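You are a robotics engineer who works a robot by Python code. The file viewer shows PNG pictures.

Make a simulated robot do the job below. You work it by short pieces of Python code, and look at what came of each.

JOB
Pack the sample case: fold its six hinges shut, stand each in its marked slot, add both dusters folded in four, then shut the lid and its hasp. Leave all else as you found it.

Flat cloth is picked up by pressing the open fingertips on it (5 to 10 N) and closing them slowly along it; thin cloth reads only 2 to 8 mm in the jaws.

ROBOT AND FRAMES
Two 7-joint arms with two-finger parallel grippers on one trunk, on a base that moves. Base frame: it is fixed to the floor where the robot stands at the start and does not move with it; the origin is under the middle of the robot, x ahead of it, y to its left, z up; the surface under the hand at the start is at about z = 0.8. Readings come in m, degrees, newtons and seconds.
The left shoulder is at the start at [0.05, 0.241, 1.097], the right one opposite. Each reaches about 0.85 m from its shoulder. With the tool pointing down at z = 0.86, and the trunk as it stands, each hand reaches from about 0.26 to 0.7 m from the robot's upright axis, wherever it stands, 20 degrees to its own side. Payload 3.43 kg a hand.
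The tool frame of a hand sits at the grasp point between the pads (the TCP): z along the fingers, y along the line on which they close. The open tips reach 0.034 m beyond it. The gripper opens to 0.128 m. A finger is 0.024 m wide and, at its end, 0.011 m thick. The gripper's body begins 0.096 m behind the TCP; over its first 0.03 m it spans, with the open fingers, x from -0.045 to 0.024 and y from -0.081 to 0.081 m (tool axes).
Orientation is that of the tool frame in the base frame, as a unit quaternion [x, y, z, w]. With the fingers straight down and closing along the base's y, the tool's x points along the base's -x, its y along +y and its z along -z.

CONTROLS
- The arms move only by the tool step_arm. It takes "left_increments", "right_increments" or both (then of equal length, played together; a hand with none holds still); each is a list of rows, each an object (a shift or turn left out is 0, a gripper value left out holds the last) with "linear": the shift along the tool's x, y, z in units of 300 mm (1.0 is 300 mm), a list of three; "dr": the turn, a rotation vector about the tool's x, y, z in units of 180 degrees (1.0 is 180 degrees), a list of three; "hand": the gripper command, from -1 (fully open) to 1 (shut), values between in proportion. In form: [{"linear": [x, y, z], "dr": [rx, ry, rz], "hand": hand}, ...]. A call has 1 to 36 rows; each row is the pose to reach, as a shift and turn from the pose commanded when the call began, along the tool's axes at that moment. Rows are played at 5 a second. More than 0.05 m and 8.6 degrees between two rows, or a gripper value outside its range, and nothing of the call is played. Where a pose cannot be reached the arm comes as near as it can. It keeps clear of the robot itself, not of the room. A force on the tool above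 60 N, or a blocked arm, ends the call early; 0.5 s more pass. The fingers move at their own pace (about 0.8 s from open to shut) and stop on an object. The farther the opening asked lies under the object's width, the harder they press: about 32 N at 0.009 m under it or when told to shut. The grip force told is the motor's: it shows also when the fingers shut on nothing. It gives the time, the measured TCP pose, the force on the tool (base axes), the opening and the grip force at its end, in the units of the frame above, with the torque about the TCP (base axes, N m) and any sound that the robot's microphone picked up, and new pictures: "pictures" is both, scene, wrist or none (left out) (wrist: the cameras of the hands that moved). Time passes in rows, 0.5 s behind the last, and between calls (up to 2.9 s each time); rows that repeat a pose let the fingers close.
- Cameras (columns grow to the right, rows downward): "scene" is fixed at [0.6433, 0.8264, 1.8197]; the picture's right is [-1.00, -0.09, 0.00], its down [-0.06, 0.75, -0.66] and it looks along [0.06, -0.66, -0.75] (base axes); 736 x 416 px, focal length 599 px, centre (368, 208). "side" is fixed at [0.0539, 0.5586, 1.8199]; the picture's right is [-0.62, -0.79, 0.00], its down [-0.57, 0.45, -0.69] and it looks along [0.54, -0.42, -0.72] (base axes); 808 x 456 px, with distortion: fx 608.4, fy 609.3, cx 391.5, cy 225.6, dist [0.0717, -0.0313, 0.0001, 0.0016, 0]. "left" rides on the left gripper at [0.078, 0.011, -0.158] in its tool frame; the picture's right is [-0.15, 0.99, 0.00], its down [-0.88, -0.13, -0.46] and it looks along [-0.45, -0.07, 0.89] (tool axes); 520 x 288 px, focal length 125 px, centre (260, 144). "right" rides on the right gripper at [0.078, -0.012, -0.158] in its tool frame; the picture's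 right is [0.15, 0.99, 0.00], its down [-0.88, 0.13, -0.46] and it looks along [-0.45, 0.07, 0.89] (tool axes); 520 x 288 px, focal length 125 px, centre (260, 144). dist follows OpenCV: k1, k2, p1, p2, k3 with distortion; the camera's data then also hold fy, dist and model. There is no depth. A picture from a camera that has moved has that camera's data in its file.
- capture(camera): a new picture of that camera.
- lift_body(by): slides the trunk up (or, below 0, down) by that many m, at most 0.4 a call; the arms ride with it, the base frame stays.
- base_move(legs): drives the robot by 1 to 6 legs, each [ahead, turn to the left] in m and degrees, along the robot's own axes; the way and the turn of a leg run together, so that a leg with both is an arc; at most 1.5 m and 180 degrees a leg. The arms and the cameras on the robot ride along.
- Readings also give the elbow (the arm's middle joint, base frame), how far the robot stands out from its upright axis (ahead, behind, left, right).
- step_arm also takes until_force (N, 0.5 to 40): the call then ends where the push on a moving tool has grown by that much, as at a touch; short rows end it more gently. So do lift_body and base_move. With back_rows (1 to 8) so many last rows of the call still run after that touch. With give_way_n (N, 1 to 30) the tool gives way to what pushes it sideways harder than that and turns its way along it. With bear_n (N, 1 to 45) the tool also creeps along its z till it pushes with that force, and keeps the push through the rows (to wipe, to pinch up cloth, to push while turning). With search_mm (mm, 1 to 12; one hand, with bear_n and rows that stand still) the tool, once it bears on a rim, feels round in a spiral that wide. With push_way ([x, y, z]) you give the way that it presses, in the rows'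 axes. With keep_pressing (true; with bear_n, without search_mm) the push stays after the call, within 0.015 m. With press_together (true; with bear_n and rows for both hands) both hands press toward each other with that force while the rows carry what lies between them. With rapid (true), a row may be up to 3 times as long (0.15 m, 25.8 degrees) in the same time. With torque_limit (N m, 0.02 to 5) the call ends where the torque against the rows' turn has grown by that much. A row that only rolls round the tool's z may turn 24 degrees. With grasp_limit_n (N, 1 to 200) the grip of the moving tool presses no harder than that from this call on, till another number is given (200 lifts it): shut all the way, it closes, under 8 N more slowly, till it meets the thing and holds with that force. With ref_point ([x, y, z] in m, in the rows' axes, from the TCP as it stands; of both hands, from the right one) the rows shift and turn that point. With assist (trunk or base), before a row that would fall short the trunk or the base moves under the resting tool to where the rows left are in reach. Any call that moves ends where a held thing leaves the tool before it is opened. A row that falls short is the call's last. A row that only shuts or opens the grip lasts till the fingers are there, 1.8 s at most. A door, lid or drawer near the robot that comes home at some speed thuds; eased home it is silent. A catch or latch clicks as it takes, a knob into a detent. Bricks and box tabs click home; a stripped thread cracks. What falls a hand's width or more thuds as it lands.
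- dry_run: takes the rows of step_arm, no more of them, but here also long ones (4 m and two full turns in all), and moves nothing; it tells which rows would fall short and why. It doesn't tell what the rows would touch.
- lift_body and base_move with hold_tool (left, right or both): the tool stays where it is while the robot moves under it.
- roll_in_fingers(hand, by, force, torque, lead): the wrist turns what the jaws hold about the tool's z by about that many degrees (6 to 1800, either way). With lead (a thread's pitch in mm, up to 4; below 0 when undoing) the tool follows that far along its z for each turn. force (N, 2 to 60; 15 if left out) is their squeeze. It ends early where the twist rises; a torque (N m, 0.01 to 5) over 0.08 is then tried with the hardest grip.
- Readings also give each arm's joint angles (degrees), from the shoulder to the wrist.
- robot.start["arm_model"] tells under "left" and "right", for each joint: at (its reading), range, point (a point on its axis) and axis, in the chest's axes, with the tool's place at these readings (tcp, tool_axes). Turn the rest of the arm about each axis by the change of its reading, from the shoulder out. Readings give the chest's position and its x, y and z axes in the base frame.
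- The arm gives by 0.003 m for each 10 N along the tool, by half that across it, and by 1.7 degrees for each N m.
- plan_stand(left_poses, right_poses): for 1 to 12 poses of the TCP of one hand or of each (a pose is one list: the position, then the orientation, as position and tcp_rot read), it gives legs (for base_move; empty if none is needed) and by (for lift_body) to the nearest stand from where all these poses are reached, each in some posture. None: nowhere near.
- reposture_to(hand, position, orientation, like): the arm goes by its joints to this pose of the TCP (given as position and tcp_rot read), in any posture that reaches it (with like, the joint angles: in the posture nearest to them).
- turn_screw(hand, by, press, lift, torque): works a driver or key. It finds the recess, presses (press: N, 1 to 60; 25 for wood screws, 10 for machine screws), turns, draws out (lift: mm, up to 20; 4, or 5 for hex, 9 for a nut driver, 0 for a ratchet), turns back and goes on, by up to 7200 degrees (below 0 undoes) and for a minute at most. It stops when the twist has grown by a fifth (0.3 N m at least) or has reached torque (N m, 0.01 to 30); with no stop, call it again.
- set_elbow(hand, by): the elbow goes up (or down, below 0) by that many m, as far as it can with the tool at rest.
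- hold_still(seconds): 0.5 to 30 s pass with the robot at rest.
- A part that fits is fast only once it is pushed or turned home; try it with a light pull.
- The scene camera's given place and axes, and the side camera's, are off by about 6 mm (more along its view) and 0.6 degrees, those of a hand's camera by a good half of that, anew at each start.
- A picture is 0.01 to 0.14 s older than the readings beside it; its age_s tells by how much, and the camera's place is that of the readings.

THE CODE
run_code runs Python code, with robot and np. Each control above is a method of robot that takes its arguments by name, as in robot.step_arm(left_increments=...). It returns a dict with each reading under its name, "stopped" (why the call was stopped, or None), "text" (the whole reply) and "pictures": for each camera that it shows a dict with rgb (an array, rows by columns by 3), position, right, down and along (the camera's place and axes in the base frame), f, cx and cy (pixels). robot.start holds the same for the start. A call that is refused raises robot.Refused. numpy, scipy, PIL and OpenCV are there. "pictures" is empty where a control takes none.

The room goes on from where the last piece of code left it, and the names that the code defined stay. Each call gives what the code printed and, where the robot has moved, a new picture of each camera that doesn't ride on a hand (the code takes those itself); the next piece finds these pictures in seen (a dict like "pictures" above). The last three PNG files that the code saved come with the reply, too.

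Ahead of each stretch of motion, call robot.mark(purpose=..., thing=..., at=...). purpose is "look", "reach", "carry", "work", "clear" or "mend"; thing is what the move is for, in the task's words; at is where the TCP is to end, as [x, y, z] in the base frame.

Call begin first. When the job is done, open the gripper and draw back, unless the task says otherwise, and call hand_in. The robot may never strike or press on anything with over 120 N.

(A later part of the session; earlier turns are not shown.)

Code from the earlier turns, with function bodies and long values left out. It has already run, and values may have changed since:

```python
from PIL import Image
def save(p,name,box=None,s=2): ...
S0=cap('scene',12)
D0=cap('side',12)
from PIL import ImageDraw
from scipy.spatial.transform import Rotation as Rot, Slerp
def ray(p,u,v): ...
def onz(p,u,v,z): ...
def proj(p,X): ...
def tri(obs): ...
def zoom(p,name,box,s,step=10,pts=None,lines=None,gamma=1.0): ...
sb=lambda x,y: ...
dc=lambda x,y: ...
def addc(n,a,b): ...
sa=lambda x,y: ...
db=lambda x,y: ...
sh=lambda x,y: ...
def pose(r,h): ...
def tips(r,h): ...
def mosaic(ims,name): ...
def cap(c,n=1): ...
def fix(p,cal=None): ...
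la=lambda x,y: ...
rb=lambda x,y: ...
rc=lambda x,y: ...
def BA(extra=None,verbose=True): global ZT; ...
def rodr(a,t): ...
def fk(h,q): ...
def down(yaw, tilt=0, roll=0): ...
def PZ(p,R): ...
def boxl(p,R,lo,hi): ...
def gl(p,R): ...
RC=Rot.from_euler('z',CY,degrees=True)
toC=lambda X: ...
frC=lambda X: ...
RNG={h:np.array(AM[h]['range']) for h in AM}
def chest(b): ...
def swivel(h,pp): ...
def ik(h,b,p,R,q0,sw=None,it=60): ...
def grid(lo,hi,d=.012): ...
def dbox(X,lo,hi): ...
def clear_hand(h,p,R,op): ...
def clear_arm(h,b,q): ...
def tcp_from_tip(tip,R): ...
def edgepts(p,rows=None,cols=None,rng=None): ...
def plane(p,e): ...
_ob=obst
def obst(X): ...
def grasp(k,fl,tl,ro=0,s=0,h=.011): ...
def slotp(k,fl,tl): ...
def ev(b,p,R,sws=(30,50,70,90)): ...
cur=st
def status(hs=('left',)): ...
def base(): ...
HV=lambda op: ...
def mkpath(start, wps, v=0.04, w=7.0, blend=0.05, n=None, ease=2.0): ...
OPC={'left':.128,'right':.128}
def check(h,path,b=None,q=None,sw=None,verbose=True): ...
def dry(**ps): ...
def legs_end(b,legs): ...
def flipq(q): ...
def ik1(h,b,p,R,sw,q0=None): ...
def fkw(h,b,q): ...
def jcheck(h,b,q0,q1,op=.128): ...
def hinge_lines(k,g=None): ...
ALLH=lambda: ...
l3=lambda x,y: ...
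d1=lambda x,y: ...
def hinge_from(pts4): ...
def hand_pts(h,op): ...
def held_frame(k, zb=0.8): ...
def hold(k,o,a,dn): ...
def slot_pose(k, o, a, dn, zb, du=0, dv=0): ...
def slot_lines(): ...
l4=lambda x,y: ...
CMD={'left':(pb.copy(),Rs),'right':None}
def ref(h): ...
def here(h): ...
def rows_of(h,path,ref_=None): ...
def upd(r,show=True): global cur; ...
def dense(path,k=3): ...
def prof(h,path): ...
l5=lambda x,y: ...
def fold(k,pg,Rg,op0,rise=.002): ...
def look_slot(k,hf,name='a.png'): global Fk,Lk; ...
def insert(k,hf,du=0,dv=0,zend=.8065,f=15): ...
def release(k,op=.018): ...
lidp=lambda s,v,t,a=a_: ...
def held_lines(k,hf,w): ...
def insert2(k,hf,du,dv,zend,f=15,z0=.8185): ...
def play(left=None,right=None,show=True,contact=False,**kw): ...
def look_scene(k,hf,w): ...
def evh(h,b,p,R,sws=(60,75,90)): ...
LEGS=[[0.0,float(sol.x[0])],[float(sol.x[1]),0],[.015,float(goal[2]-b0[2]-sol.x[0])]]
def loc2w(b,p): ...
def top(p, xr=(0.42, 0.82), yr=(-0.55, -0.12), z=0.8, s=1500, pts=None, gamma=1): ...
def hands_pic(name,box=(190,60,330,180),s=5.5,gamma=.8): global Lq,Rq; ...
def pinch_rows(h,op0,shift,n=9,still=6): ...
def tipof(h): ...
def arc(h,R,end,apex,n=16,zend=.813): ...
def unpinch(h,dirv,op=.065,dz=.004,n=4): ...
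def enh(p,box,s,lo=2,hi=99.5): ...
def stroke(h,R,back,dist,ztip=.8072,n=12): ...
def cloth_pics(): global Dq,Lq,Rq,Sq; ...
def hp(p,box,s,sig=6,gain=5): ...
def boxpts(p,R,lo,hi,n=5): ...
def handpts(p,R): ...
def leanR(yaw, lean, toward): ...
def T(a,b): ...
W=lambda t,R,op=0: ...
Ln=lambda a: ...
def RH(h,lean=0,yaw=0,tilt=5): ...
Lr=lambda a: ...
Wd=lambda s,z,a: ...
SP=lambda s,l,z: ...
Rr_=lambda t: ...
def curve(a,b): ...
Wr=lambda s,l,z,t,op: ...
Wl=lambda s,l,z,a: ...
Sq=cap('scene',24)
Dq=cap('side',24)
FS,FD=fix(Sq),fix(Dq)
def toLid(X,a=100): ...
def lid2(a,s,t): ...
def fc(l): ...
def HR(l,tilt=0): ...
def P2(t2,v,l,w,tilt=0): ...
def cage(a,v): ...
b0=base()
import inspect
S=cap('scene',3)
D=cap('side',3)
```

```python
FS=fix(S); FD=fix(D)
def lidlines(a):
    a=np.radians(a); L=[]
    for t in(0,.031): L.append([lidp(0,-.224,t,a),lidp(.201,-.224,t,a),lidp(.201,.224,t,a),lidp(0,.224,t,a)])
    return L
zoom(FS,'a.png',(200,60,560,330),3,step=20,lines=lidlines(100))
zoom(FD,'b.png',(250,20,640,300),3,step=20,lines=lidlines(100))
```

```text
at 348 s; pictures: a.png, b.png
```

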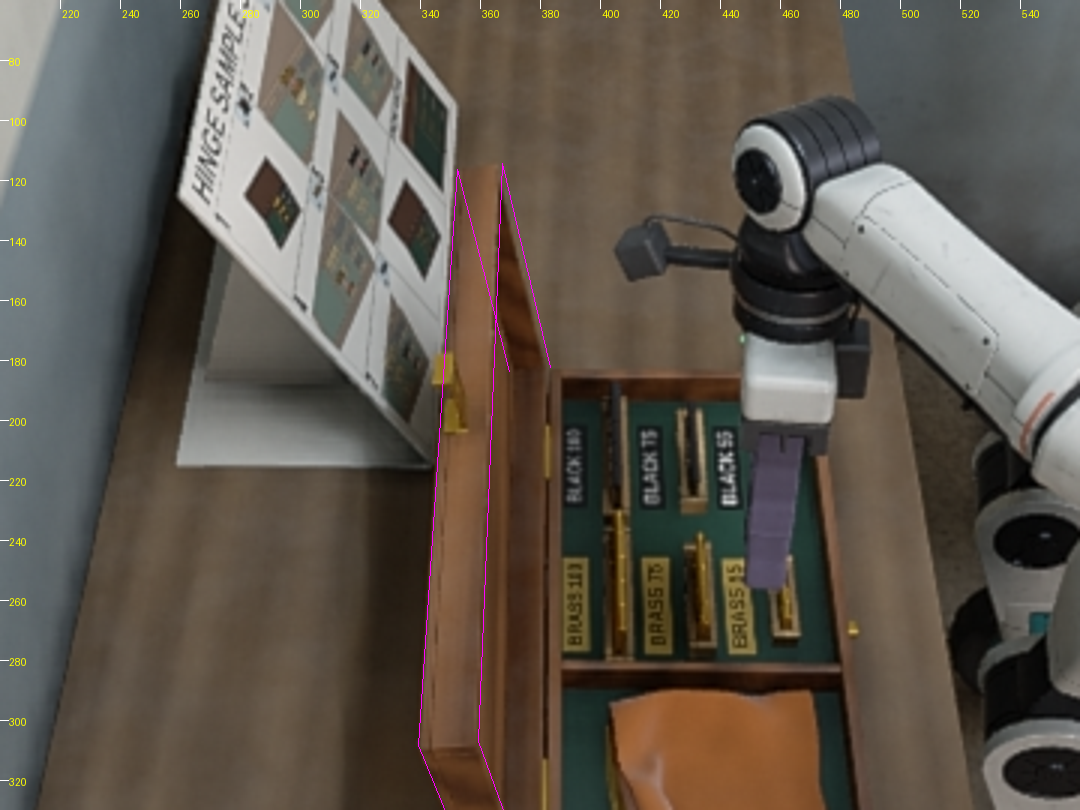

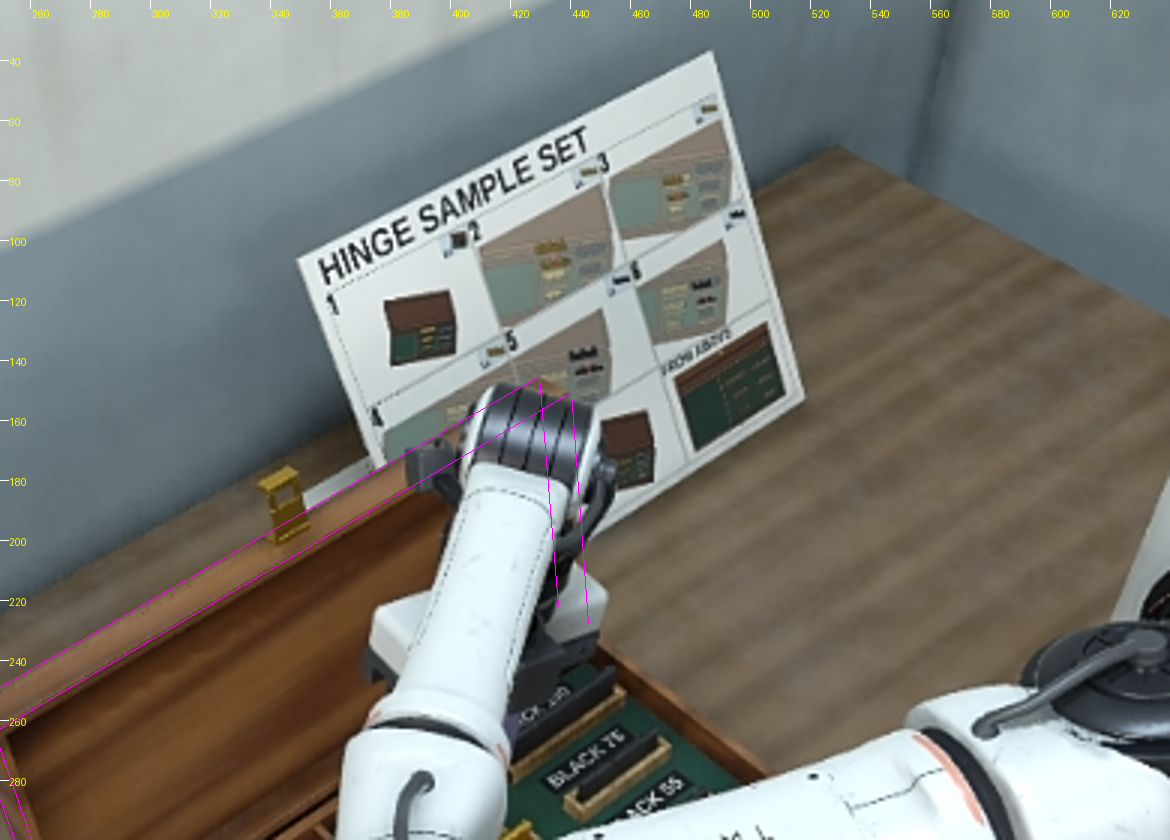

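```python
print(base(), cur['left_joint angles'], RNG['left'])
def lidpath(v,tilts=(0,0),angs=(100,90,80,70,60,50,40,30,20,14,8)):
    out=[]
    for a in angs:
        Tl,l,w=cage(a,v); f,c=fc(l)
        out.append(P2(Tl+c*w/2,v,l,w,np.interp(a,[0,100],[tilts[1],tilts[0]])))
    return out
def qs(h,path,b,q):
    o=[]
    for p,R,op in path:
        q,e=ik(h,b,p,R,q); o.append((q.copy(),e,np.minimum(q-RNG[h][:,0],RNG[h][:,1]-q)))
    return o
b0=base()
for legs in([],[[-.05,0]],[[-.09,0]],[[0,15]],[[-.05,10]]):
    b=list(legs_end(b0,legs)[-1])+[b0[3]] if legs else b0
    print('legs',legs,np.round(b,3),'bin dist %.3f'%np.hypot(b[0]+.015,b[1]+.6))
    for v in(.06,.12):
      for tl in((0,0),(0,12),(0,22),(0,-12),(0,-22)):
        key=lidpath(v,tl)+[P2([-.245,.88],0,15,0,tl[1]),P2([-.245,.805],0,15,0,tl[1]),P2([-.224,.805],0,15,0,tl[1])]
        pth=dense([here('left')]+key,3)
        o=qs('left',pth,b,np.array(cur['left_joint angles']))
        m=np.array([x[2] for x in o]); i,j=np.unravel_index(m.argmin(),m.shape)
        print('  v',v,'tilt',tl,'min margin %.0f j%d @%d/%d'%(m.min(),j+1,i,len(o)),'err %.4f'%max(x[1] for x in o),'q lid end',o[33][0].round(0),'q hasp',o[-1][0].round(0))
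```

```text
j4 @36/43 err 0.0002 q lid end [  57.  117. -114.  130. -105.   -8.  -83.] q hasp [  48.  104. -100.  132. -109.   22.  -57.]
  v 0.06 tilt (0, -12) min margin -33 j5 @33/43 err 0.0001 q lid end [  57.   97. -119.  149. -197.   70.   12.] q hasp [  61.   76. -110.  145. -151.   82.    1.]
  v 0.06 tilt (0, -22) min margin -28 j5 @33/43 err 0.0002 q lid end [  47.   83. -109.  149. -192.   91.   13.] q hasp [  52.   64. -101.  142. -150.  101.    5.]
  v 0.12 tilt (0, 0) min margin -12 j4 @36/43 err 0.0001 q lid end [  92.  132. -133.  137. -160.   25.  -42.] q hasp [  84.   91. -132.  144. -148.   60.  -12.]
  v 0.12 tilt (0, 12) min margin -6 j4 @36/43 err 0.0002 q lid end [  77.  126. -123.  128. -112.    6.  -82.] q hasp [  93.  106. -137.  139. -131.   45.  -40.]
  v 0.12 tilt (0, 22) min margin 2 j4 @36/43 err 0.0002 q lid end [  97.  133. -128.  120.  -65.   28. -134.] q hasp [  59.  104. -109.  132. -108.   25.  -59.]
  v 0.12 tilt (0, -12) min margin -26 j5 @33/43 err 0.0002 q lid end [  85.  119. -137.  143. -190.   47.   -7.] q hasp [  79.   73. -129.  145. -150.   80.    6.]
  v 0.12 tilt (0, -22) min margin -31 j5 @33/43 err 0.0002 q lid end [  64.  100. -124.  146. -195.   73.   11.] q hasp [  65.   62. -115.  142. -147.   97.   11.]
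legs [[-0.05, 0]] [ 0.138 -0.201 -3.434  1.223] bin dist 0.427
  v 0.06 tilt (0, 0) min margin -22 j5 @33/43 err 0.0001 q lid end [  66.  103. -116.  141. -186.   44.    4.] q hasp [  61.   85. -101.  137. -139.   61.  -16.]
  v 0.06 tilt (0, 12) min margin -3 j5 @33/43 err 0.0002 q lid end [  83.  113. -127.  134. -167.   20.  -20.] q hasp [  51.   94.  -93.  133. -126.   41.  -33.]
  v 0.06 tilt (0, 22) min margin 7 j4 @36/43 err 0.0002 q lid end [  73.  112. -118.  126. -126.    3.  -59.] q hasp [  34.   97.  -79.  126. -103.   26.  -57.]
  v 0.06 tilt (0, -12) min margin -21 j5 @33/43 err 0.0002 q lid end [  54.   91. -105.  144. -185.   69.    8.] q hasp [  59.   72.  -99.  138. -143.   82.   -6.]
  v 0.06 tilt (0, -22) min margin -18 j5 @33/43 err 0.0002 q lid end [  51.   80. -101.  143. -182.   89.    9.] q hasp [  55.   61.  -96.  135. -144.   99.   -1.]
  v 0.12 tilt (0, 0) min margin -7 j5 @33/43 err 0.0002 q lid end [  85.  116. -127.  134. -171.   29.  -19.] q hasp [  68.   84. -108.  137. -139.   61.  -15.]
  v 0.12 tilt (0, 12) min margin 1 j4 @36/43 err 0.0001 q lid end [  81.  118. -122.  125. -131.   10.  -57.] q hasp [  70.   94. -111.  133. -126.   42.  -34.]
  v 0.12 tilt (0, 22) min margin 7 j4 @36/43 err 0.0001 q lid end [  93.  120. -127.  117.  -61.   19. -130.] q hasp [  49.   97.  -93.  126. -103.   28.  -58.]
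  v 0.12 tilt (0, -12) min margin -21 j5 @33/43 err 0.0002 q lid end [  68.  103. -117.  139. -185.   53.    3.] q hasp [  66.   72. -107.  138. -143.   81.   -4.]
  v 0.12 tilt (0, -22) min margin -20 j5 @33/43 err 0.0001 q lid end [  57.   93. -108.  141. -184.   73.    7.] q hasp [  60.   61. -101.  135. -143.   97.    1.]
legs [[-0.09, 0]] [ 0.098 -0.199 -3.434  1.223] bin dist 0.417
  v 0.06 tilt (0, 0) min margin -14 j5 @33/43 err 0.0001 q lid end [  59.   96. -103.  136. -178.   45.    2.] q hasp [  60.   80.  -94.  131. -133.   63.  -20.]
  v 0.06 tilt (0, 12) min margin -7 j5 @33/43 err 0.0002 q lid end [  73.  103. -115.  130. -171.   22.   -9.] q hasp [  53.   88.  -89.  127. -120.   44.  -37.]
  v 0.06 tilt (0, 22) min margin 12 j6 @0/43 err 0.0002 q lid end [  71.  105. -113.  122. -134.    5.  -46.] q hasp [ 34.  91. -73. 121. -98.  32. -60.]
  v 0.06 tilt (0, -12) min margin -14 j5 @33/43 err 0.0001 q lid end [  54.   86.  -98.  139. -178.   68.    4.] q hasp [  59.   69.  -94.  131. -138.   82.  -11.]
  v 0.06 tilt (0, -22) min margin -12 j5 @33/43 err 0.0002 q lid end [  54.   76.  -98.  138. -176.   87.    5.] q hasp [  58.   59.  -93.  128. -141.   97.   -5.]
  v 0.12 tilt (0, 0) min margin -8 j5 @33/43 err 0.0002 q lid end [  74.  106. -115.  130. -172.   31.   -9.] q hasp [  63.   80.  -98.  131. -133.   62.  -20.]
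  v 0.12 tilt (0, 12) min margin 7 j4 @36/43 err 0.0002 q lid end [  78.  109. -117.  122. -140.   12.  -42.] q hasp [  59.   88.  -95.  127. -120.   44.  -36.]
  v 0.12 tilt (0, 22) min margin 12 j6 @0/43 err 0.0001 q lid end [  87.  111. -123.  113.  -56.   14. -128.] q hasp [ 46.  91. -85. 121. -98.  32. -60.]
  v 0.12 tilt (0, -12) min margin -14 j5 @33/43 err 0.0001 q lid end [  61.   97. -105.  134. -178.   54.    2.] q hasp [  63.   69.  -98.  131. -138.   81.  -10.]
  v 0.12 tilt (0, -22) min margin -13 j5 @33/43 err 0.0002 q lid end [  56.   88. -100.  135. -177.   73.    4.] q hasp [  59.   59.  -96.  128. -140.   96.   -5.]
legs [[0, 15]] [ 0.188 -0.204 11.566  1.223] bin dist 0.445
  v 0.06 tilt (0, 0) min margin -15 j5 @33/43 err 0.0001 q lid end [  51.   89.  -95.  140. -179.   45.   -6.] q hasp [  56.   70.  -92.  135. -137.   69.  -24.]
  v 0.06 tilt (0, 12) min margin -6 j5 @33/43 err 0.0002 q lid end [  57.   95. -100.  133. -170.   22.  -15.] q hasp [  53.   79.  -89.  131. -124.   50.  -40.]
  v 0.06 tilt (0, 22) min margin 8 j4 @36/43 err 0.0001 q lid end [  53.   96.  -95.  126. -125.    6.  -59.] q hasp [  43.   83.  -79.  125. -104.   40.  -61.]
  v 0.06 tilt (0, -12) min margin -18 j5 @33/43 err 0.0001 q lid end [  50.   78.  -96.  143. -182.   70.   -4.] q hasp [  56.   58.  -94.  135. -144.   88.  -14.]
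  v 0.06 tilt (0, -22) min margin -18 j5 @33/43 err 0.0002 q lid end [  53.   67. -100.  142. -182.   89.   -1.] q hasp [  54.   48.  -95.  132. -147.  103.   -9.]
  v 0.12 tilt (0, 0) min margin -9 j5 @33/43 err 0.0001 q lid end [  61.   97. -103.  133. -173.   31.  -13.] q hasp [  58.   70.  -94.  135. -137.   68.  -23.]
  v 0.12 tilt (0, 12) min margin 2 j4 @36/43 err 0.0002 q lid end [  64.  100. -104.  125. -141.   11.  -45.] q hasp [  52.   79.  -88.  131. -124.   51.  -40.]
  v 0.12 tilt (0, 22) min margin 8 j4 @36/43 err 0.0001 q lid end [  70.  100. -109.  116.  -49.   13. -137.] q hasp [  47.   83.  -83.  125. -104.   40.  -61.]
  v 0.12 tilt (0, -12) min margin -16 j5 @33/43 err 0.0002 q lid end [  54.   89.  -98.  138. -180.   54.   -6.] q hasp [  57.   58.  -95.  135. -144.   88.  -13.]
  v 0.12 tilt (0, -22) min margin -18 j5 @33/43 err 0.0002 q lid end [  52.   80.  -98.  139. -182.   74.   -4.] q hasp [  54.   48.  -95.  132. -147.  103.   -9.]
legs [[-0.05, 10]] [ 0.138 -0.205  6.566  1.223] bin dist 0.423
  v 0.06 tilt (0, 0) min margin -10 j5 @33/43 err 0.0002 q lid end [  53.   88.  -94.  136. -174.   45.   -6.] q hasp [  58.   71.  -91.  131. -133.   67.  -25.]
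  v 0.06 tilt (0, 12) min margin -3 j5 @33/43 err 0.0002 q lid end [  57.   94.  -98.  130. -167.   23.  -14.] q hasp [  55.   79.  -88.  126. -120.   50.  -41.]
  v 0.06 tilt (0, 22) min margin 10 j6 @0/43 err 0.0001 q lid end [  55.   96.  -95.  122. -127.    7.  -54.] q hasp [  45.   83.  -80.  120. -101.   40.  -62.]
  v 0.06 tilt (0, -12) min margin -13 j5 @33/43 err 0.0001 q lid end [  53.   78.  -95.  139. -177.   69.   -3.] q hasp [  58.   60.  -92.  131. -140.   86.  -15.]
  v 0.06 tilt (0, -22) min margin -13 j5 @33/43 err 0.0002 q lid end [  55.   68.  -98.  137. -177.   87.   -0.] q hasp [  57.   50.  -93.  127. -143.  100.   -9.]
  v 0.12 tilt (0, 0) min margin -6 j5 @33/43 err 0.0001 q lid end [  61.   96. -101.  130. -170.   32.  -12.] q hasp [  59.   71.  -92.  131. -133.   67.  -24.]
  v 0.12 tilt (0, 12) min margin 7 j4 @36/43 err 0.0001 q lid end [  65.   99. -103.  122. -141.   12.  -41.] q hasp [  52.   79.  -85.  126. -120.   50.  -41.]
  v 0.12 tilt (0, 22) min margin 10 j6 @0/43 err 0.0002 q lid end [  71.   99. -109.  113.  -49.   12. -134.] q hasp [  47.   83.  -82.  120. -101.   39.  -62.]
  v 0.12 tilt (0, -12) min margin -12 j5 @33/43 err 0.0001 q lid end [  55.   89.  -96.  134. -176.   54.   -5.] q hasp [  59.   60.  -93.  131. -140.   85.  -14.]
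  v 0.12 tilt (0, -22) min margin -13 j5 @33/43 err 0.0001 q lid end [  54.   80.  -96.  135. -177.   73.   -3.] q hasp [  57.   50.  -93.  127. -143.  100.  -10.]
at 348 s; pictures: none, as the robot has not moved
```

```python
print(RNG['left'].T, swivel('left',fk('left',cur['left_joint angles'])[2]), cur['left_elbow'] if 'left_elbow' in cur else [k for k in cur])
b0=base()
def scan(h,b,path,sws):
    res=[]
    for sw in sws:
        q=np.array(cur[h+'_joint angles'],float); ms=[];j6=[];es=[]
        for p,R,op in path:
            q,e=ik(h,b,p,R,q,sw); ms.append(np.minimum(q-RNG[h][:,0],RNG[h][:,1]-q)); j6.append(q[5]); es.append(e)
        ms=np.array(ms)[3:]; i,j=np.unravel_index(ms.argmin(),ms.shape)
        res.append('sw%d:%.0f(j%d@%d)|j6 %.0f%s'%(sw,ms.min(),j+1,i+3,min(j6),'!' if max(es)>.002 else ''))
    return '  '.join(res)
for legs in([],[[-.09,0]],[[0,25]],[[-.08,15]],[[-.15,0]]):
    b=list(legs_end(b0,legs)[-1])+[b0[3]] if legs else b0
    print('legs',legs,np.round(b,3),'bin dist %.3f'%np.hypot(b[0]+.015,b[1]+.6))
    for v in(.07,):
      for tl in((0,0),(0,15)):
        key=lidpath(v,tl)+[P2([-.245,.88],0,15,0,tl[1]),P2([-.245,.805],0,15,0,tl[1]),P2([-.224,.805],0,15,0,tl[1])]
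        pth=dense([here('left')]+key,3)
        print('  ',tl,scan('left',b,pth,(20,35,50,65,80)))
```

```text
[[ -66.  -23. -147.    2. -164. -115. -172.]
 [ 170.  147.  147.  144.  164.  115.  172.]] 93.05943084060306 [0.363, 0.323, 1.201]
legs [] [ 0.188 -0.204 -3.434  1.223] bin dist 0.445
   (0, 0) sw20:-93(j3@30)|j6 6  sw35:-123(j3@33)|j6 19  sw50:-154(j3@33)|j6 30  sw65:-171(j3@33)|j6 35  sw80:-207(j3@42)|j6 36
   (0, 15) sw20:-109(j3@33)|j6 5  sw35:-133(j3@33)|j6 6  sw50:-152(j3@33)|j6 9  sw65:-164(j3@39)|j6 11  sw80:-179(j3@42)|j6 23
legs [[-0.09, 0]] [ 0.098 -0.199 -3.434  1.223] bin dist 0.417
   (0, 0) sw20:-59(j3@27)|j6 7  sw35:-61(j3@28)|j6 20  sw50:-74(j3@30)|j6 32  sw65:-140(j3@33)|j6 42  sw80:-183(j3@33)|j6 44
   (0, 15) sw20:-70(j3@30)|j6 4  sw35:-79(j3@30)|j6 7  sw50:-108(j3@33)|j6 15  sw65:-151(j3@33)|j6 15  sw80:-215(j3@42)|j6 23
legs [[0, 25]] [ 0.188 -0.204 21.566  1.223] bin dist 0.445
   (0, 0) sw20:-37(j5@33)|j6 7  sw35:-30(j5@33)|j6 20  sw50:-21(j5@33)|j6 31  sw65:-12(j5@33)|j6 41  sw80:-3(j5@33)|j6 44
   (0, 15) sw20:-39(j3@28)|j6 3  sw35:-63(j5@33)|j6 6  sw50:-38(j5@33)|j6 15  sw65:-7(j3@27)|j6 15  sw80:11(j4@36)|j6 23
legs [[-0.08, 15]] [ 0.108 -0.21  11.566  1.223] bin dist 0.409
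   (0, 0) sw20:-37(j3@27)|j6 7  sw35:-30(j3@27)|j6 19  sw50:-20(j3@27)|j6 31  sw65:-7(j5@33)|j6 40  sw80:2(j5@33)|j6 44
   (0, 15) sw20:-43(j3@27)|j6 -3  sw35:-62(j5@33)|j6 5  sw50:-34(j5@33)|j6 13  sw65:-13(j3@27)|j6 15  sw80:18(j4@36)|j6 23
legs [[-0.15, 0]] [ 0.038 -0.195 -3.434  1.223] bin dist 0.409
   (0, 0) sw20:-49(j3@26)|j6 8  sw35:-45(j3@27)|j6 20  sw50:-42(j3@27)|j6 31  sw65:-43(j3@29)|j6 41  sw80:-147(j3@36)|j6 45
   (0, 15) sw20:-56(j3@27)|j6 -2  sw35:-59(j5@33)|j6 6  sw50:-62(j3@30)|j6 14  sw65:-118(j3@33)|j6 16  sw80:-186(j3@33)|j6 24
at 348 s; pictures: none, as the robot has not moved
```

```python
def feas(h,b,P_,q0):
    out=[]
    for sw in range(60,181,10):
        best=None
        for qi in(q0,[20,60,-60,125,-110,60,0],[-20,40,-20,125,-60,40,0],[-20,30,0,125,0,-40,-90]):
            q,e=ik(h,b,P_[0],P_[1],qi,sw,it=100)
            if e>.001: continue
            m=np.minimum(q-RNG[h][:,0],RNG[h][:,1]-q)
            if best is None or m.min()>best[0]: best=(m.min(),m.argmin()+1,q)
        out.append('%d:%s'%(sw,'-' if best is None else '%.0f/j%d'%best[:2]))
    return ' '.join(out)
q0=cur['left_joint angles']
for legs in([],[[-.09,0]],[[0,25]]):
    b=list(legs_end(b0,legs)[-1])+[b0[3]] if legs else b0
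    print('legs',legs)
    key=lidpath(.09,(0,0),(100,60,30,8))+[P2([-.245,.86],0,15,0,0),P2([-.224,.805],0,15,0,0),P2([-.245,.86],0,5,0,15),P2([-.224,.805],0,5,0,15)]
    for k in key: print('  ',feas('left',b,k,q0))
pth=mkpath(here('left'),[P2([.0,1.09],.09,14,.04)]+lidpath(.09,(0,0)),v=.03,w=5,blend=.01)
print(len(pth)); dry(left=pth)
```

```text
legs []
   60:24/j2 70:8/j3 80:27/j3 90:34/j6 100:27/j6 110:20/j6 120:13/j6 130:7/j6 140:1/j6 150:-4/j6 160:-8/j6 170:-11/j6 180:-12/j6
   60:15/j4 70:15/j4 80:15/j4 90:15/j4 100:15/j4 110:15/j4 120:15/j4 130:10/j6 140:2/j6 150:-5/j6 160:-12/j6 170:-17/j6 180:-21/j6
   60:-2/j4 70:-2/j4 80:-2/j4 90:-2/j4 100:-2/j4 110:-2/j4 120:-2/j4 130:-2/j4 140:-2/j4 150:-2/j4 160:-2/j4 170:-2/j4 180:-2/j4
   60:-23/j5 70:-9/j5 80:3/j4 90:3/j4 100:1/j1 110:3/j4 120:3/j4 130:3/j4 140:3/j4 150:3/j4 160:3/j4 170:3/j4 180:3/j4
   60:-10/j4 70:-10/j4 80:-10/j4 90:-10/j4 100:-10/j4 110:-10/j4 120:-10/j4 130:-10/j4 140:-10/j4 150:-10/j4 160:-10/j4 170:-10/j4 180:-10/j4
   60:-0/j4 70:-0/j4 80:-0/j4 90:-0/j4 100:-0/j4 110:-0/j4 120:-0/j4 130:-0/j4 140:-0/j4 150:-0/j4 160:-0/j4 170:-0/j4 180:-0/j4
   60:3/j4 70:3/j4 80:3/j4 90:3/j4 100:3/j4 110:3/j4 120:3/j4 130:3/j4 140:1/j6 150:-7/j6 160:-14/j6 170:-21/j6 180:-25/j6
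   60:12/j4 70:12/j4 80:1/j1 90:12/j4 100:12/j4 110:12/j4 120:12/j4 130:12/j4 140:10/j6 150:3/j6 160:-3/j6 170:-8/j6 180:-12/j6
legs [[-0.09, 0]]
   60:13/j3 70:25/j3 80:39/j3 90:34/j6 100:29/j6 110:24/j6 120:20/j6 130:15/j6 140:11/j6 150:8/j6 160:6/j6 170:4/j6 180:3/j6
   60:30/j2 70:32/j4 80:32/j4 90:32/j4 100:32/j4 110:28/j6 120:20/j6 130:13/j6 140:6/j6 150:1/j6 160:-5/j6 170:-8/j6 180:-11/j6
   60:10/j4 70:10/j4 80:10/j4 90:10/j4 100:10/j4 110:10/j4 120:10/j4 130:10/j4 140:10/j4 150:10/j4 160:10/j4 170:10/j4 180:7/j6
   60:-16/j5 70:-8/j5 80:-0/j5 90:7/j1 100:11/j4 110:11/j4 120:11/j4 130:11/j4 140:11/j4 150:11/j4 160:11/j4 170:11/j4 180:11/j4
   60:1/j7 70:4/j4 80:4/j4 90:4/j4 100:4/j4 110:4/j4 120:4/j4 130:4/j4 140:4/j4 150:0/j6 160:-4/j6 170:-7/j6 180:-8/j6
   60:-2/j7 70:13/j4 80:13/j4 90:13/j4 100:13/j4 110:13/j4 120:13/j4 130:13/j4 140:13/j4 150:12/j6 160:9/j6 170:6/j6 180:5/j6
   60:17/j4 70:17/j4 80:17/j4 90:17/j4 100:17/j4 110:17/j4 120:17/j4 130:12/j6 140:4/j6 150:-3/j6 160:-10/j6 170:-16/j6 180:-20/j6
   60:8/j1 70:19/j3 80:26/j4 90:26/j4 100:26/j4 110:26/j4 120:26/j4 130:19/j6 140:12/j6 150:6/j6 160:-0/j6 170:-5/j6 180:-8/j6
legs [[0, 25]]
   60:25/j3 70:36/j3 80:39/j6 90:35/j6 100:30/j6 110:26/j6 120:21/j6 130:18/j6 140:14/j6 150:11/j6 160:9/j6 170:8/j6 180:7/j6
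   60:11/j3 70:24/j3 80:36/j4 90:36/j4 100:36/j4 110:29/j6 120:21/j6 130:14/j6 140:8/j6 150:2/j6 160:-3/j6 170:-7/j6 180:-9/j6
   60:7/j7 70:7/j3 80:13/j4 90:13/j4 100:13/j4 110:13/j4 120:13/j4 130:13/j4 140:13/j4 150:13/j4 160:13/j4 170:12/j6 180:8/j6
   60:-5/j3 70:2/j7 80:13/j4 90:13/j4 100:13/j4 110:13/j4 120:13/j4 130:13/j4 140:13/j4 150:13/j4 160:13/j4 170:13/j4 180:13/j4
   60:5/j3 70:7/j4 80:7/j4 90:7/j4 100:7/j4 110:7/j4 120:7/j4 130:7/j4 140:6/j6 150:0/j6 160:-4/j6 170:-6/j6 180:-8/j6
   60:8/j3 70:16/j4 80:16/j4 90:16/j4 100:16/j4 110:16/j4 120:16/j4 130:16/j4 140:16/j6 150:12/j6 160:9/j6 170:6/j6 180:5/j6
   60:4/j3 70:19/j3 80:20/j4 90:20/j4 100:20/j4 110:20/j4 120:20/j4 130:13/j6 140:5/j6 150:-3/j6 160:-9/j6 170:-15/j6 180:-19/j6
   60:10/j3 70:24/j3 80:29/j4 90:29/j4 100:29/j4 110:29/j4 120:27/j6 130:20/j6 140:13/j6 150:6/j6 160:1/j6 170:-4/j6 180:-8/j6
33
dry: left hand would fall short: row 30, 31, 32 (row 30: joint 4 at its end (1 is at the shoulder); short by 0.03 m and 4.0 degrees; another posture of the arm reaches the last pose; with assist the robot looks for a place from which the rows are in reach)
at 348 s; pictures: scene, side
```

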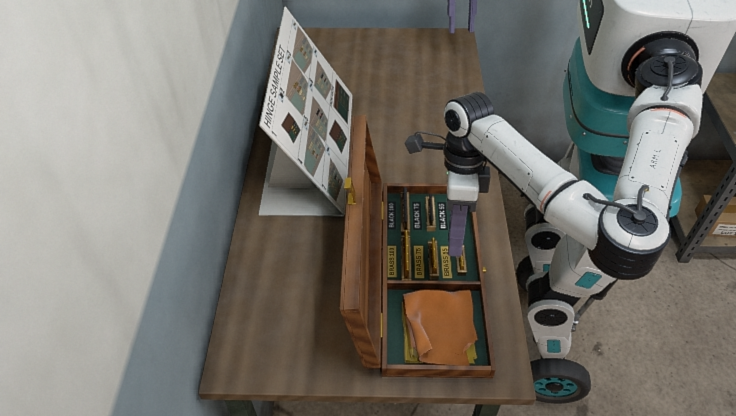

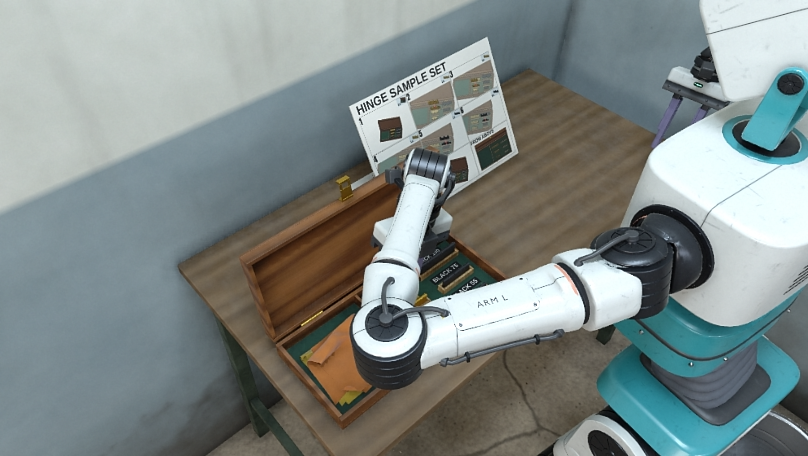

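```python
print([ (k,cur[k]) for k in cur if 'stands' in k])
legs=[[-.04,24]]
tr=legs_end(b0,legs); bN=list(tr[-1])+[b0[3]]
print(np.round(bN,3),'bin',np.hypot(tr[:,0]+.015,tr[:,1]+.6).min())
for h in('left','right'):
    q=np.array(cur[h+'_joint angles']); P_,M_,_,_=fk(h,q); mh=ma=(9,)
    for t in tr[::5].tolist()+[tr[-1].tolist()]:
        b=t+[b0[3]]; c,Rb=chest(b); p=c+Rb@P_; R_=Rot.from_matrix(Rb@M_)
        mh=min(mh,clear_hand(h,p,R_,OPC[h])); ma=min(ma,clear_arm(h,b,q))
    print(h,mh,ma,p.round(3),toC(p).round(3))
key=lidpath(.09,(0,0),(100,60,30,8))+[P2([-.245,.86],0,15,0,0),P2([-.224,.805],0,15,0,0)]
for k in key: print('  ',feas('left',bN,k,q0))
# section drawing
E=np.array([-.2,.833])
def finish(k):
    # lower pad tip for lid gap g (m), negative g: going on past the release
    f,c=fc(45); return E-f*.001+c*(.707*k)
im=Image.new('RGB',(1300,1100),'white'); d=ImageDraw.Draw(im)
px=lambda p:((p[0]+.32)*3000,(1.15-p[1])*3000)
def poly(P_,col): d.line([px(p) for p in list(P_)+[P_[0]]],fill=col)
poly([(-.2,.8),(-.2,.833),(-.192,.833),(-.192,.808),(-.008,.808),(-.008,.833),(0,.833),(0,.8)],'black')
def dl(a,col): poly([lid2(a,*x) for x in[(0,0),(.008,0),(.008,.023),(.193,.023),(.193,0),(.201,0),(.201,.031),(0,.031)]],col)
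def df(Tl,l,w,col):
    f,c=fc(l); poly([Tl,Tl-c*.011,Tl-c*.018-f*.07,Tl-f*.07],col); T=Tl+c*w; poly([T,T+c*.011,T+c*.018-f*.07,T-f*.07],col)
for a,col in zip((100,80,60,40,22,8),('red','green','blue','orange','purple','brown')):
    dl(a,col); Tl,l,w=cage(a,.09); df(Tl,l,w,col); print(a,Tl.round(4),round(l,1),round(w,4))
dl(0,'gray'); df(finish(0),45,.06,'gray'); im.save('a.png'); print(finish(.028),finish(.02),finish(0))
```

```text
[('stands out', [0.45, 0.28, 0.6, 0.6])]
[ 0.148 -0.21  20.566  1.223] bin 0.4229928714365739
left (np.float64(0.0932762071137838), 'hasp') (np.float64(0.1703903601136854), 'hasp') [0.343 0.262 0.978] [-0.337  0.159  0.978]
right (np.float64(0.18103785939897818), 'card') (np.float64(0.25791859398157774), 'card') [ 0.63  -0.442  0.941] [-0.094 -0.561  0.941]
   60:27/j3 70:30/j4 80:30/j4 90:30/j4 100:30/j4 110:29/j6 120:27/j6 130:25/j6 140:23/j6 150:21/j6 160:20/j6 170:19/j6 180:18/j6
   60:14/j3 70:27/j3 80:41/j3 90:44/j4 100:37/j6 110:30/j6 120:23/j6 130:17/j6 140:11/j6 150:5/j6 160:1/j6 170:-2/j6 180:-4/j6
   60:-2/j3 70:13/j3 80:20/j4 90:20/j4 100:20/j4 110:20/j4 120:20/j4 130:20/j4 140:20/j4 150:20/j4 160:18/j6 170:14/j6 180:11/j6
   60:-3/j7 70:2/j7 80:16/j7 90:19/j4 100:19/j4 110:19/j4 120:19/j4 130:19/j4 140:19/j4 150:19/j4 160:19/j4 170:19/j4 180:19/j4
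   60:8/j3 70:14/j4 80:14/j4 90:14/j4 100:14/j4 110:14/j4 120:14/j4 130:12/j6 140:6/j6 150:1/j6 160:-3/j6 170:-5/j6 180:-7/j6
   60:10/j3 70:22/j3 80:23/j4 90:23/j4 100:23/j4 110:23/j4 120:23/j4 130:21/j6 140:16/j6 150:12/j6 160:9/j6 170:7/j6 180:6/j6
100 [0.041  1.0011] 14.0 0.0386
80 [-0.0255  1.006 ] 19.5 0.0389
60 [-0.0892  0.9871] 25.0 0.0401
40 [-0.1408  0.9456] 33.9 0.0453
22 [-0.1722  0.8947] 41.9 0.0512
8 [-0.1852  0.8491] 45.0 0.0602
[-0.18670922  0.84770499] [-0.19070862  0.8437056 ] [-0.20070711  0.83370711]
at 348 s; pictures: a.png
```

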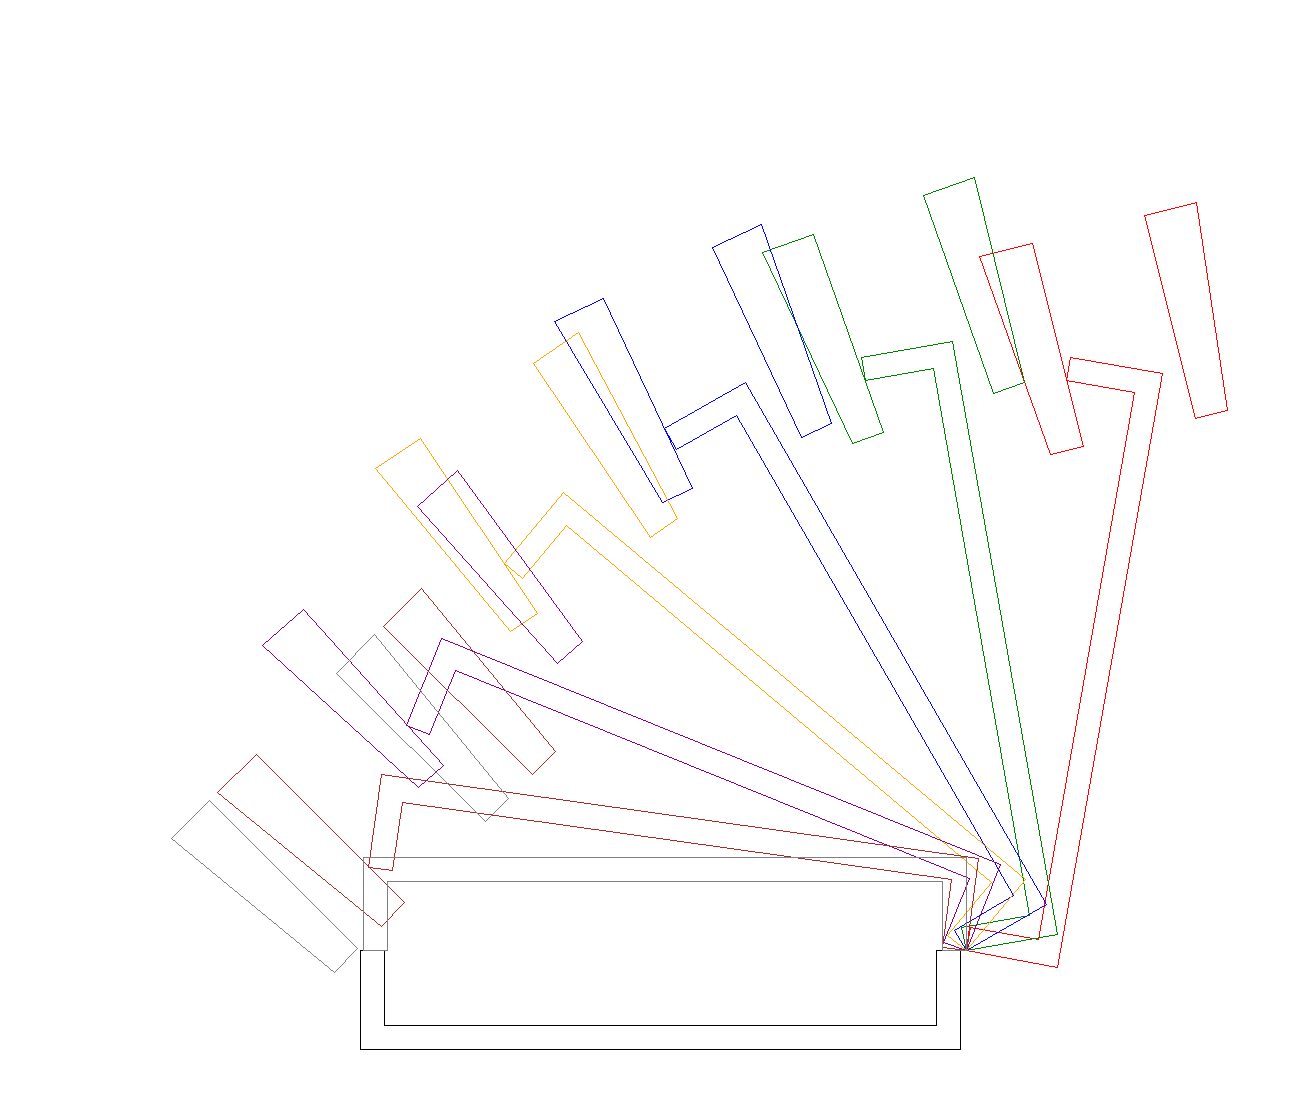

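```python
print(LEGS); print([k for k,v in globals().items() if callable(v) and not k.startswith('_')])
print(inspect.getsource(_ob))
FS=fix(cap('scene',3)); FD=fix(cap('side',3))
def circ(c,r,z): return [[c[0]+r*np.cos(t),c[1]+r*np.sin(t),z] for t in np.linspace(0,2*np.pi,40)]
def wheels(b):
    t=np.radians(b[2]); M=np.array([[np.cos(t),-np.sin(t)],[np.sin(t),np.cos(t)]])
    return [circ(np.array(b[:2])+M@w,.08,.07) for w in([.17,.28],[.17,-.28],[-.2,0])]
zoom(FS,'a.png',(440,0,736,416),2.6,step=50,gamma=.7,lines=wheels(b0))
zoom(FD,'b.png',(380,150,808,456),2.6,step=50,gamma=.7,lines=wheels(b0)+[circ((-.015,-.6),.135,.3)])
mosaic([Image.fromarray(enh(S0['rgb'])) if False else zoom(S0,None,(400,0,736,416),1.8,step=0,gamma=.7),zoom(D0,None,(300,100,808,456),1.8,step=0,gamma=.7)],'c.png')
```

```text
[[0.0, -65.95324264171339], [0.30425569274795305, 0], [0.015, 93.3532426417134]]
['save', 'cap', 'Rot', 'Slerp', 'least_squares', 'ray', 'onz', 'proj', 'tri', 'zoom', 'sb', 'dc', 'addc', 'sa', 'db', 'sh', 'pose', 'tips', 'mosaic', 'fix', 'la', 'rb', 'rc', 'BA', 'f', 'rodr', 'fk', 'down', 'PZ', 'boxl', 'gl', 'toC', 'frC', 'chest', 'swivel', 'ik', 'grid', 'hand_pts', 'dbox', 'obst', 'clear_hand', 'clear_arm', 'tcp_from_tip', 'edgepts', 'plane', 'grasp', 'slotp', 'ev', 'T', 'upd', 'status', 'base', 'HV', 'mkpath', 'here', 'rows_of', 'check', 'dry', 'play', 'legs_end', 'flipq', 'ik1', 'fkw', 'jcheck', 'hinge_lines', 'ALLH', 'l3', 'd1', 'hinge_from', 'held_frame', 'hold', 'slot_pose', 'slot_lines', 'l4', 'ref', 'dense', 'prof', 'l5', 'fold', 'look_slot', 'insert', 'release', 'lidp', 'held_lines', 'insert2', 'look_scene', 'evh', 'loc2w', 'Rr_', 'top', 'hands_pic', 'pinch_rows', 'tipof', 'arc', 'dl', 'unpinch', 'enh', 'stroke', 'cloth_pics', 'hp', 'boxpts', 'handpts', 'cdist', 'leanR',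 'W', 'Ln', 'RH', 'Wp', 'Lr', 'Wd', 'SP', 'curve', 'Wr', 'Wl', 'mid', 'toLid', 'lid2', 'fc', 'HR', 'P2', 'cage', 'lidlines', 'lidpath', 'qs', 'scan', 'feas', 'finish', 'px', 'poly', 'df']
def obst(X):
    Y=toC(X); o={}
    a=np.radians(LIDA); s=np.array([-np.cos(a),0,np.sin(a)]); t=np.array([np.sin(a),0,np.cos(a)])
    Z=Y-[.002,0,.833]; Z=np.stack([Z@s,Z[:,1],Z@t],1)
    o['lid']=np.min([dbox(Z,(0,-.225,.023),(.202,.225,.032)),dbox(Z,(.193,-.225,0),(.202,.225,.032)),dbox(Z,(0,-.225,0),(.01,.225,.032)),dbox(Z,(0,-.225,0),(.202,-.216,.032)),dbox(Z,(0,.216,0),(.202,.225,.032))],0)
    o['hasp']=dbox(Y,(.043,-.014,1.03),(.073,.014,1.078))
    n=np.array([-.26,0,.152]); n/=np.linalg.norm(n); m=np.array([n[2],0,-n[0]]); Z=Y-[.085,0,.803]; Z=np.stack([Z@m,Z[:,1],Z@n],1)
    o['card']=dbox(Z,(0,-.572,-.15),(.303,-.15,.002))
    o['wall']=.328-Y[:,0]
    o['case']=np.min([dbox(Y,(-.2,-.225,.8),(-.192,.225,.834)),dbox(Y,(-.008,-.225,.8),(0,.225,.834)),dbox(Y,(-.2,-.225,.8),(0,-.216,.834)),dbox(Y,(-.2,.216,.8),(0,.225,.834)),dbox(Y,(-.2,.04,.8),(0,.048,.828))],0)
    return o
at 348 s; pictures: a.png, b.png, c.png
```

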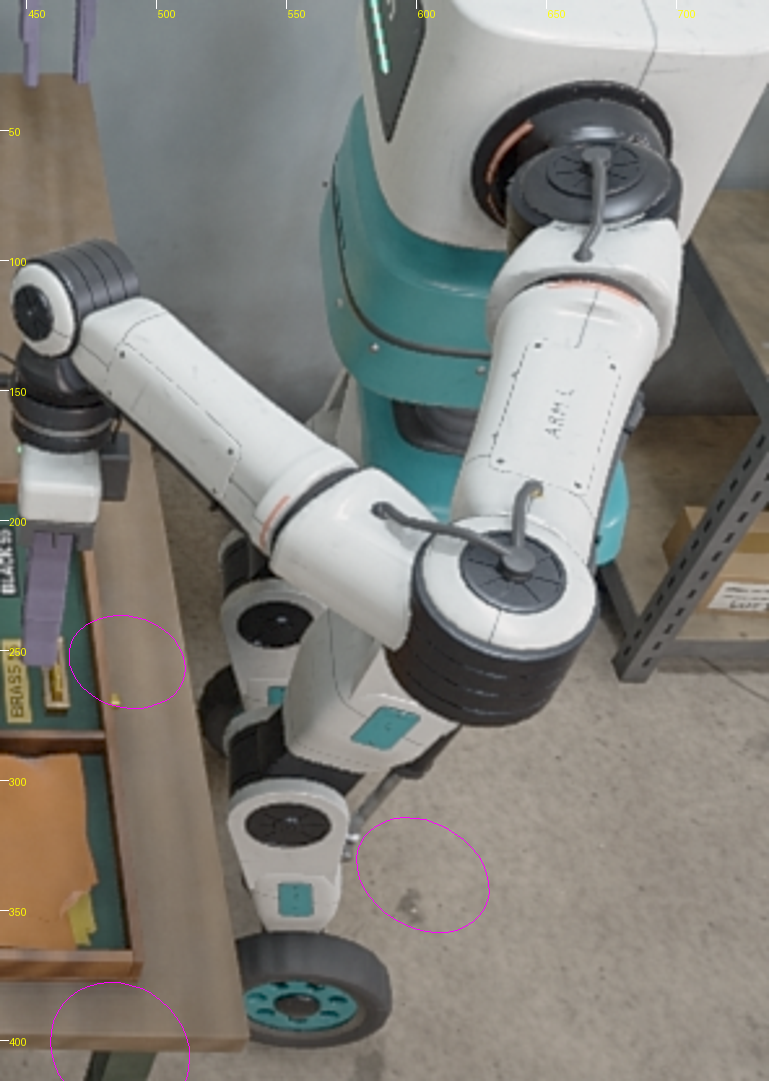

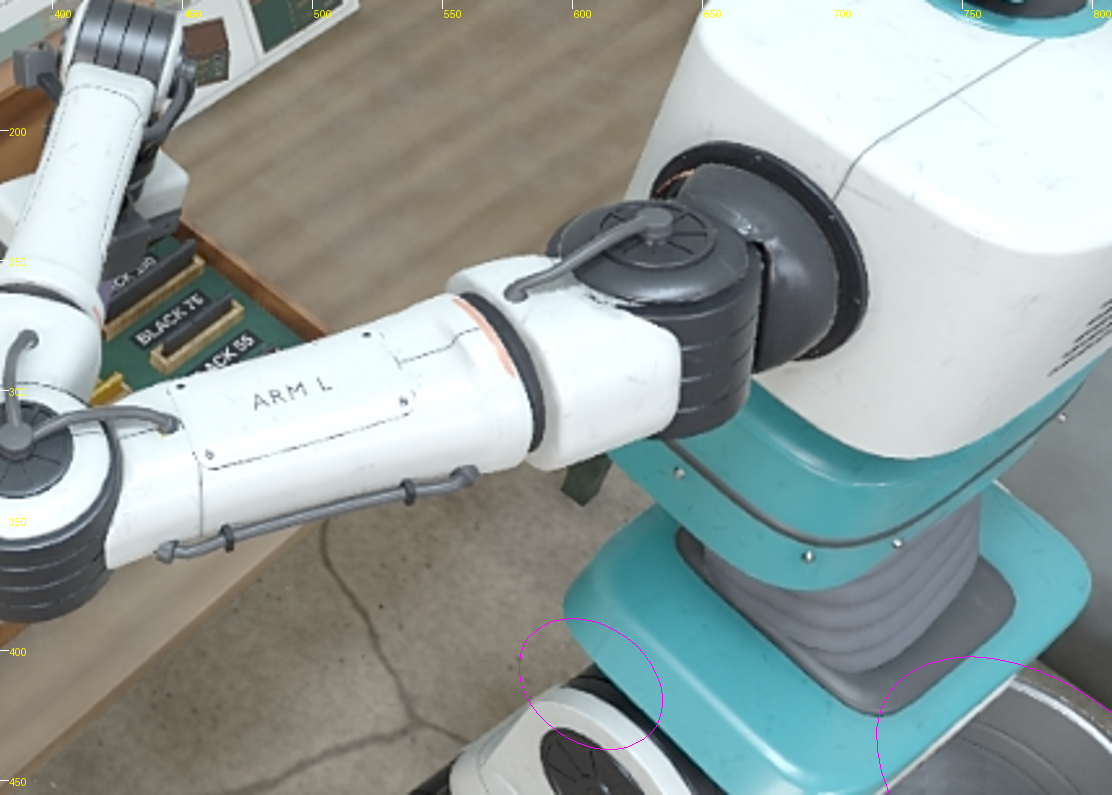

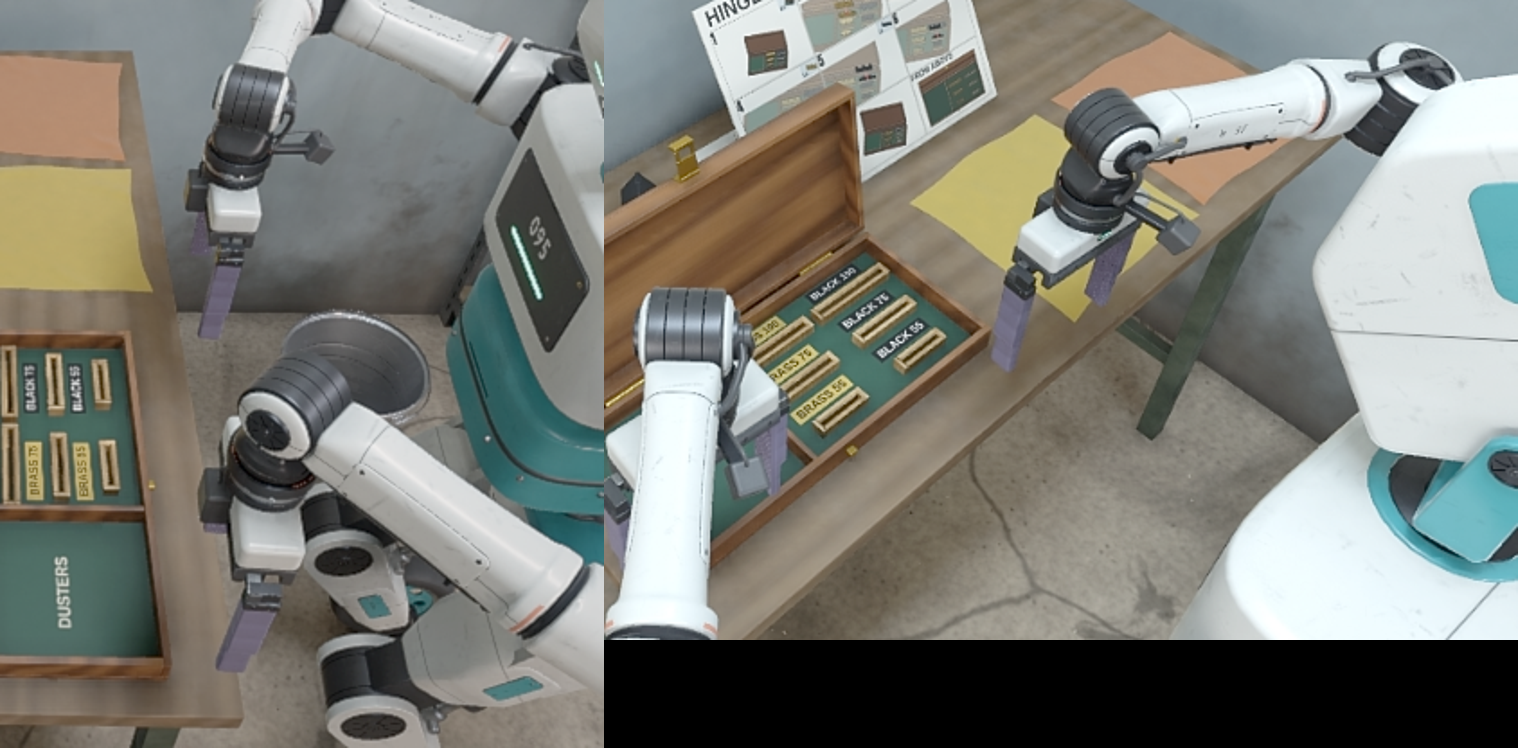

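```python
e=np.array(cur['right_elbow']); rel=e[:2]-np.array(b0[:2]); print(e,rel,np.degrees(np.arctan2(rel[1],rel[0])))
ymin=min(t[1]+np.hypot(*rel)*np.sin(np.arctan2(rel[1],rel[0])+np.radians(t[2]-b0[2])) for t in tr); print('elbow ymin',ymin)
assert ymin>e[1]-.01
robot.mark(purpose='reach',thing='lid of the sample case',at=[0.343,0.262,0.978])
r=upd(robot.base_move(legs=legs)); CMD['left']=None; CMD['right']=None
status(('left','right'))
```

```text
[ 0.258 -0.756  1.217] [ 0.0704 -0.5521] -82.73325119982289
elbow ymin -0.755346276314459
left [0.3427, 0.2637, 0.978] F [-0.3, -1.7, 2.0] T [0.08, -0.04, -0.18] op 0.0285 grip 0.1 q [73.7, 76.1, -74.9, 125.1, -100.4, 101.4, 49.1] sw 93
right [0.6301, -0.4414, 0.9422] F [-0.7, -0.8, -0.7] T [0.03, -0.05, 0.03] op 0.0406 grip 0.0 q [85.8, 83.7, -96.2, 103.4, -72.6, 78.3, -87.4] sw 84
t 349.6 base [0.1513, -0.2087, 20.5] chest [0.1482, -0.2095, 1.223]
at 350 s; pictures: scene, side
```

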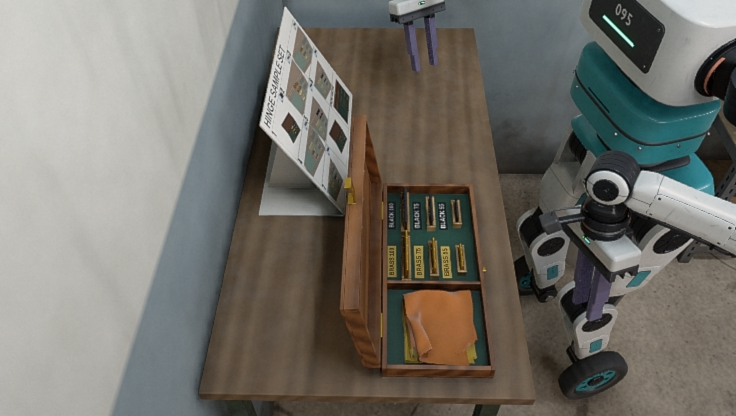

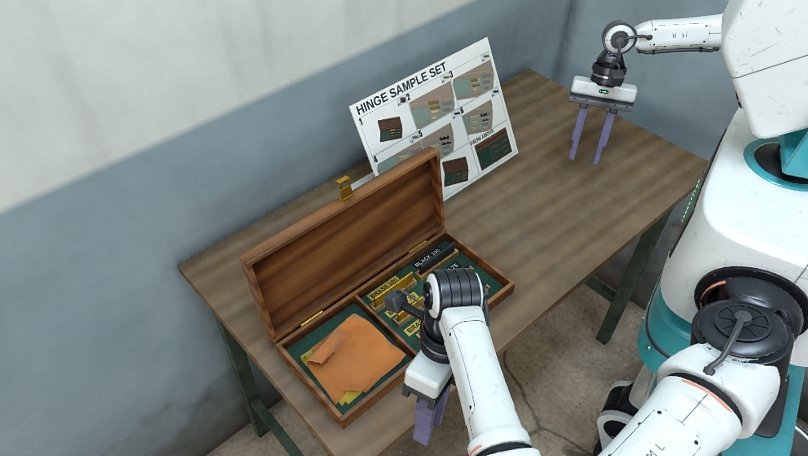

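```python
FS=fix(cap('scene',6)); FD=fix(cap('side',6)); FL=fix(cap('left',4))
zoom(FS,'a.png',(370,175,510,385),5.5,step=0,gamma=.85)
zoom(FD,'b.png',(265,230,520,435),5,step=0,gamma=.85)
zoom(FL,'c.png',(0,0,520,288),2.5,step=0,gamma=.85)
```

```text
at 350 s; pictures: a.png, b.png, c.png
```

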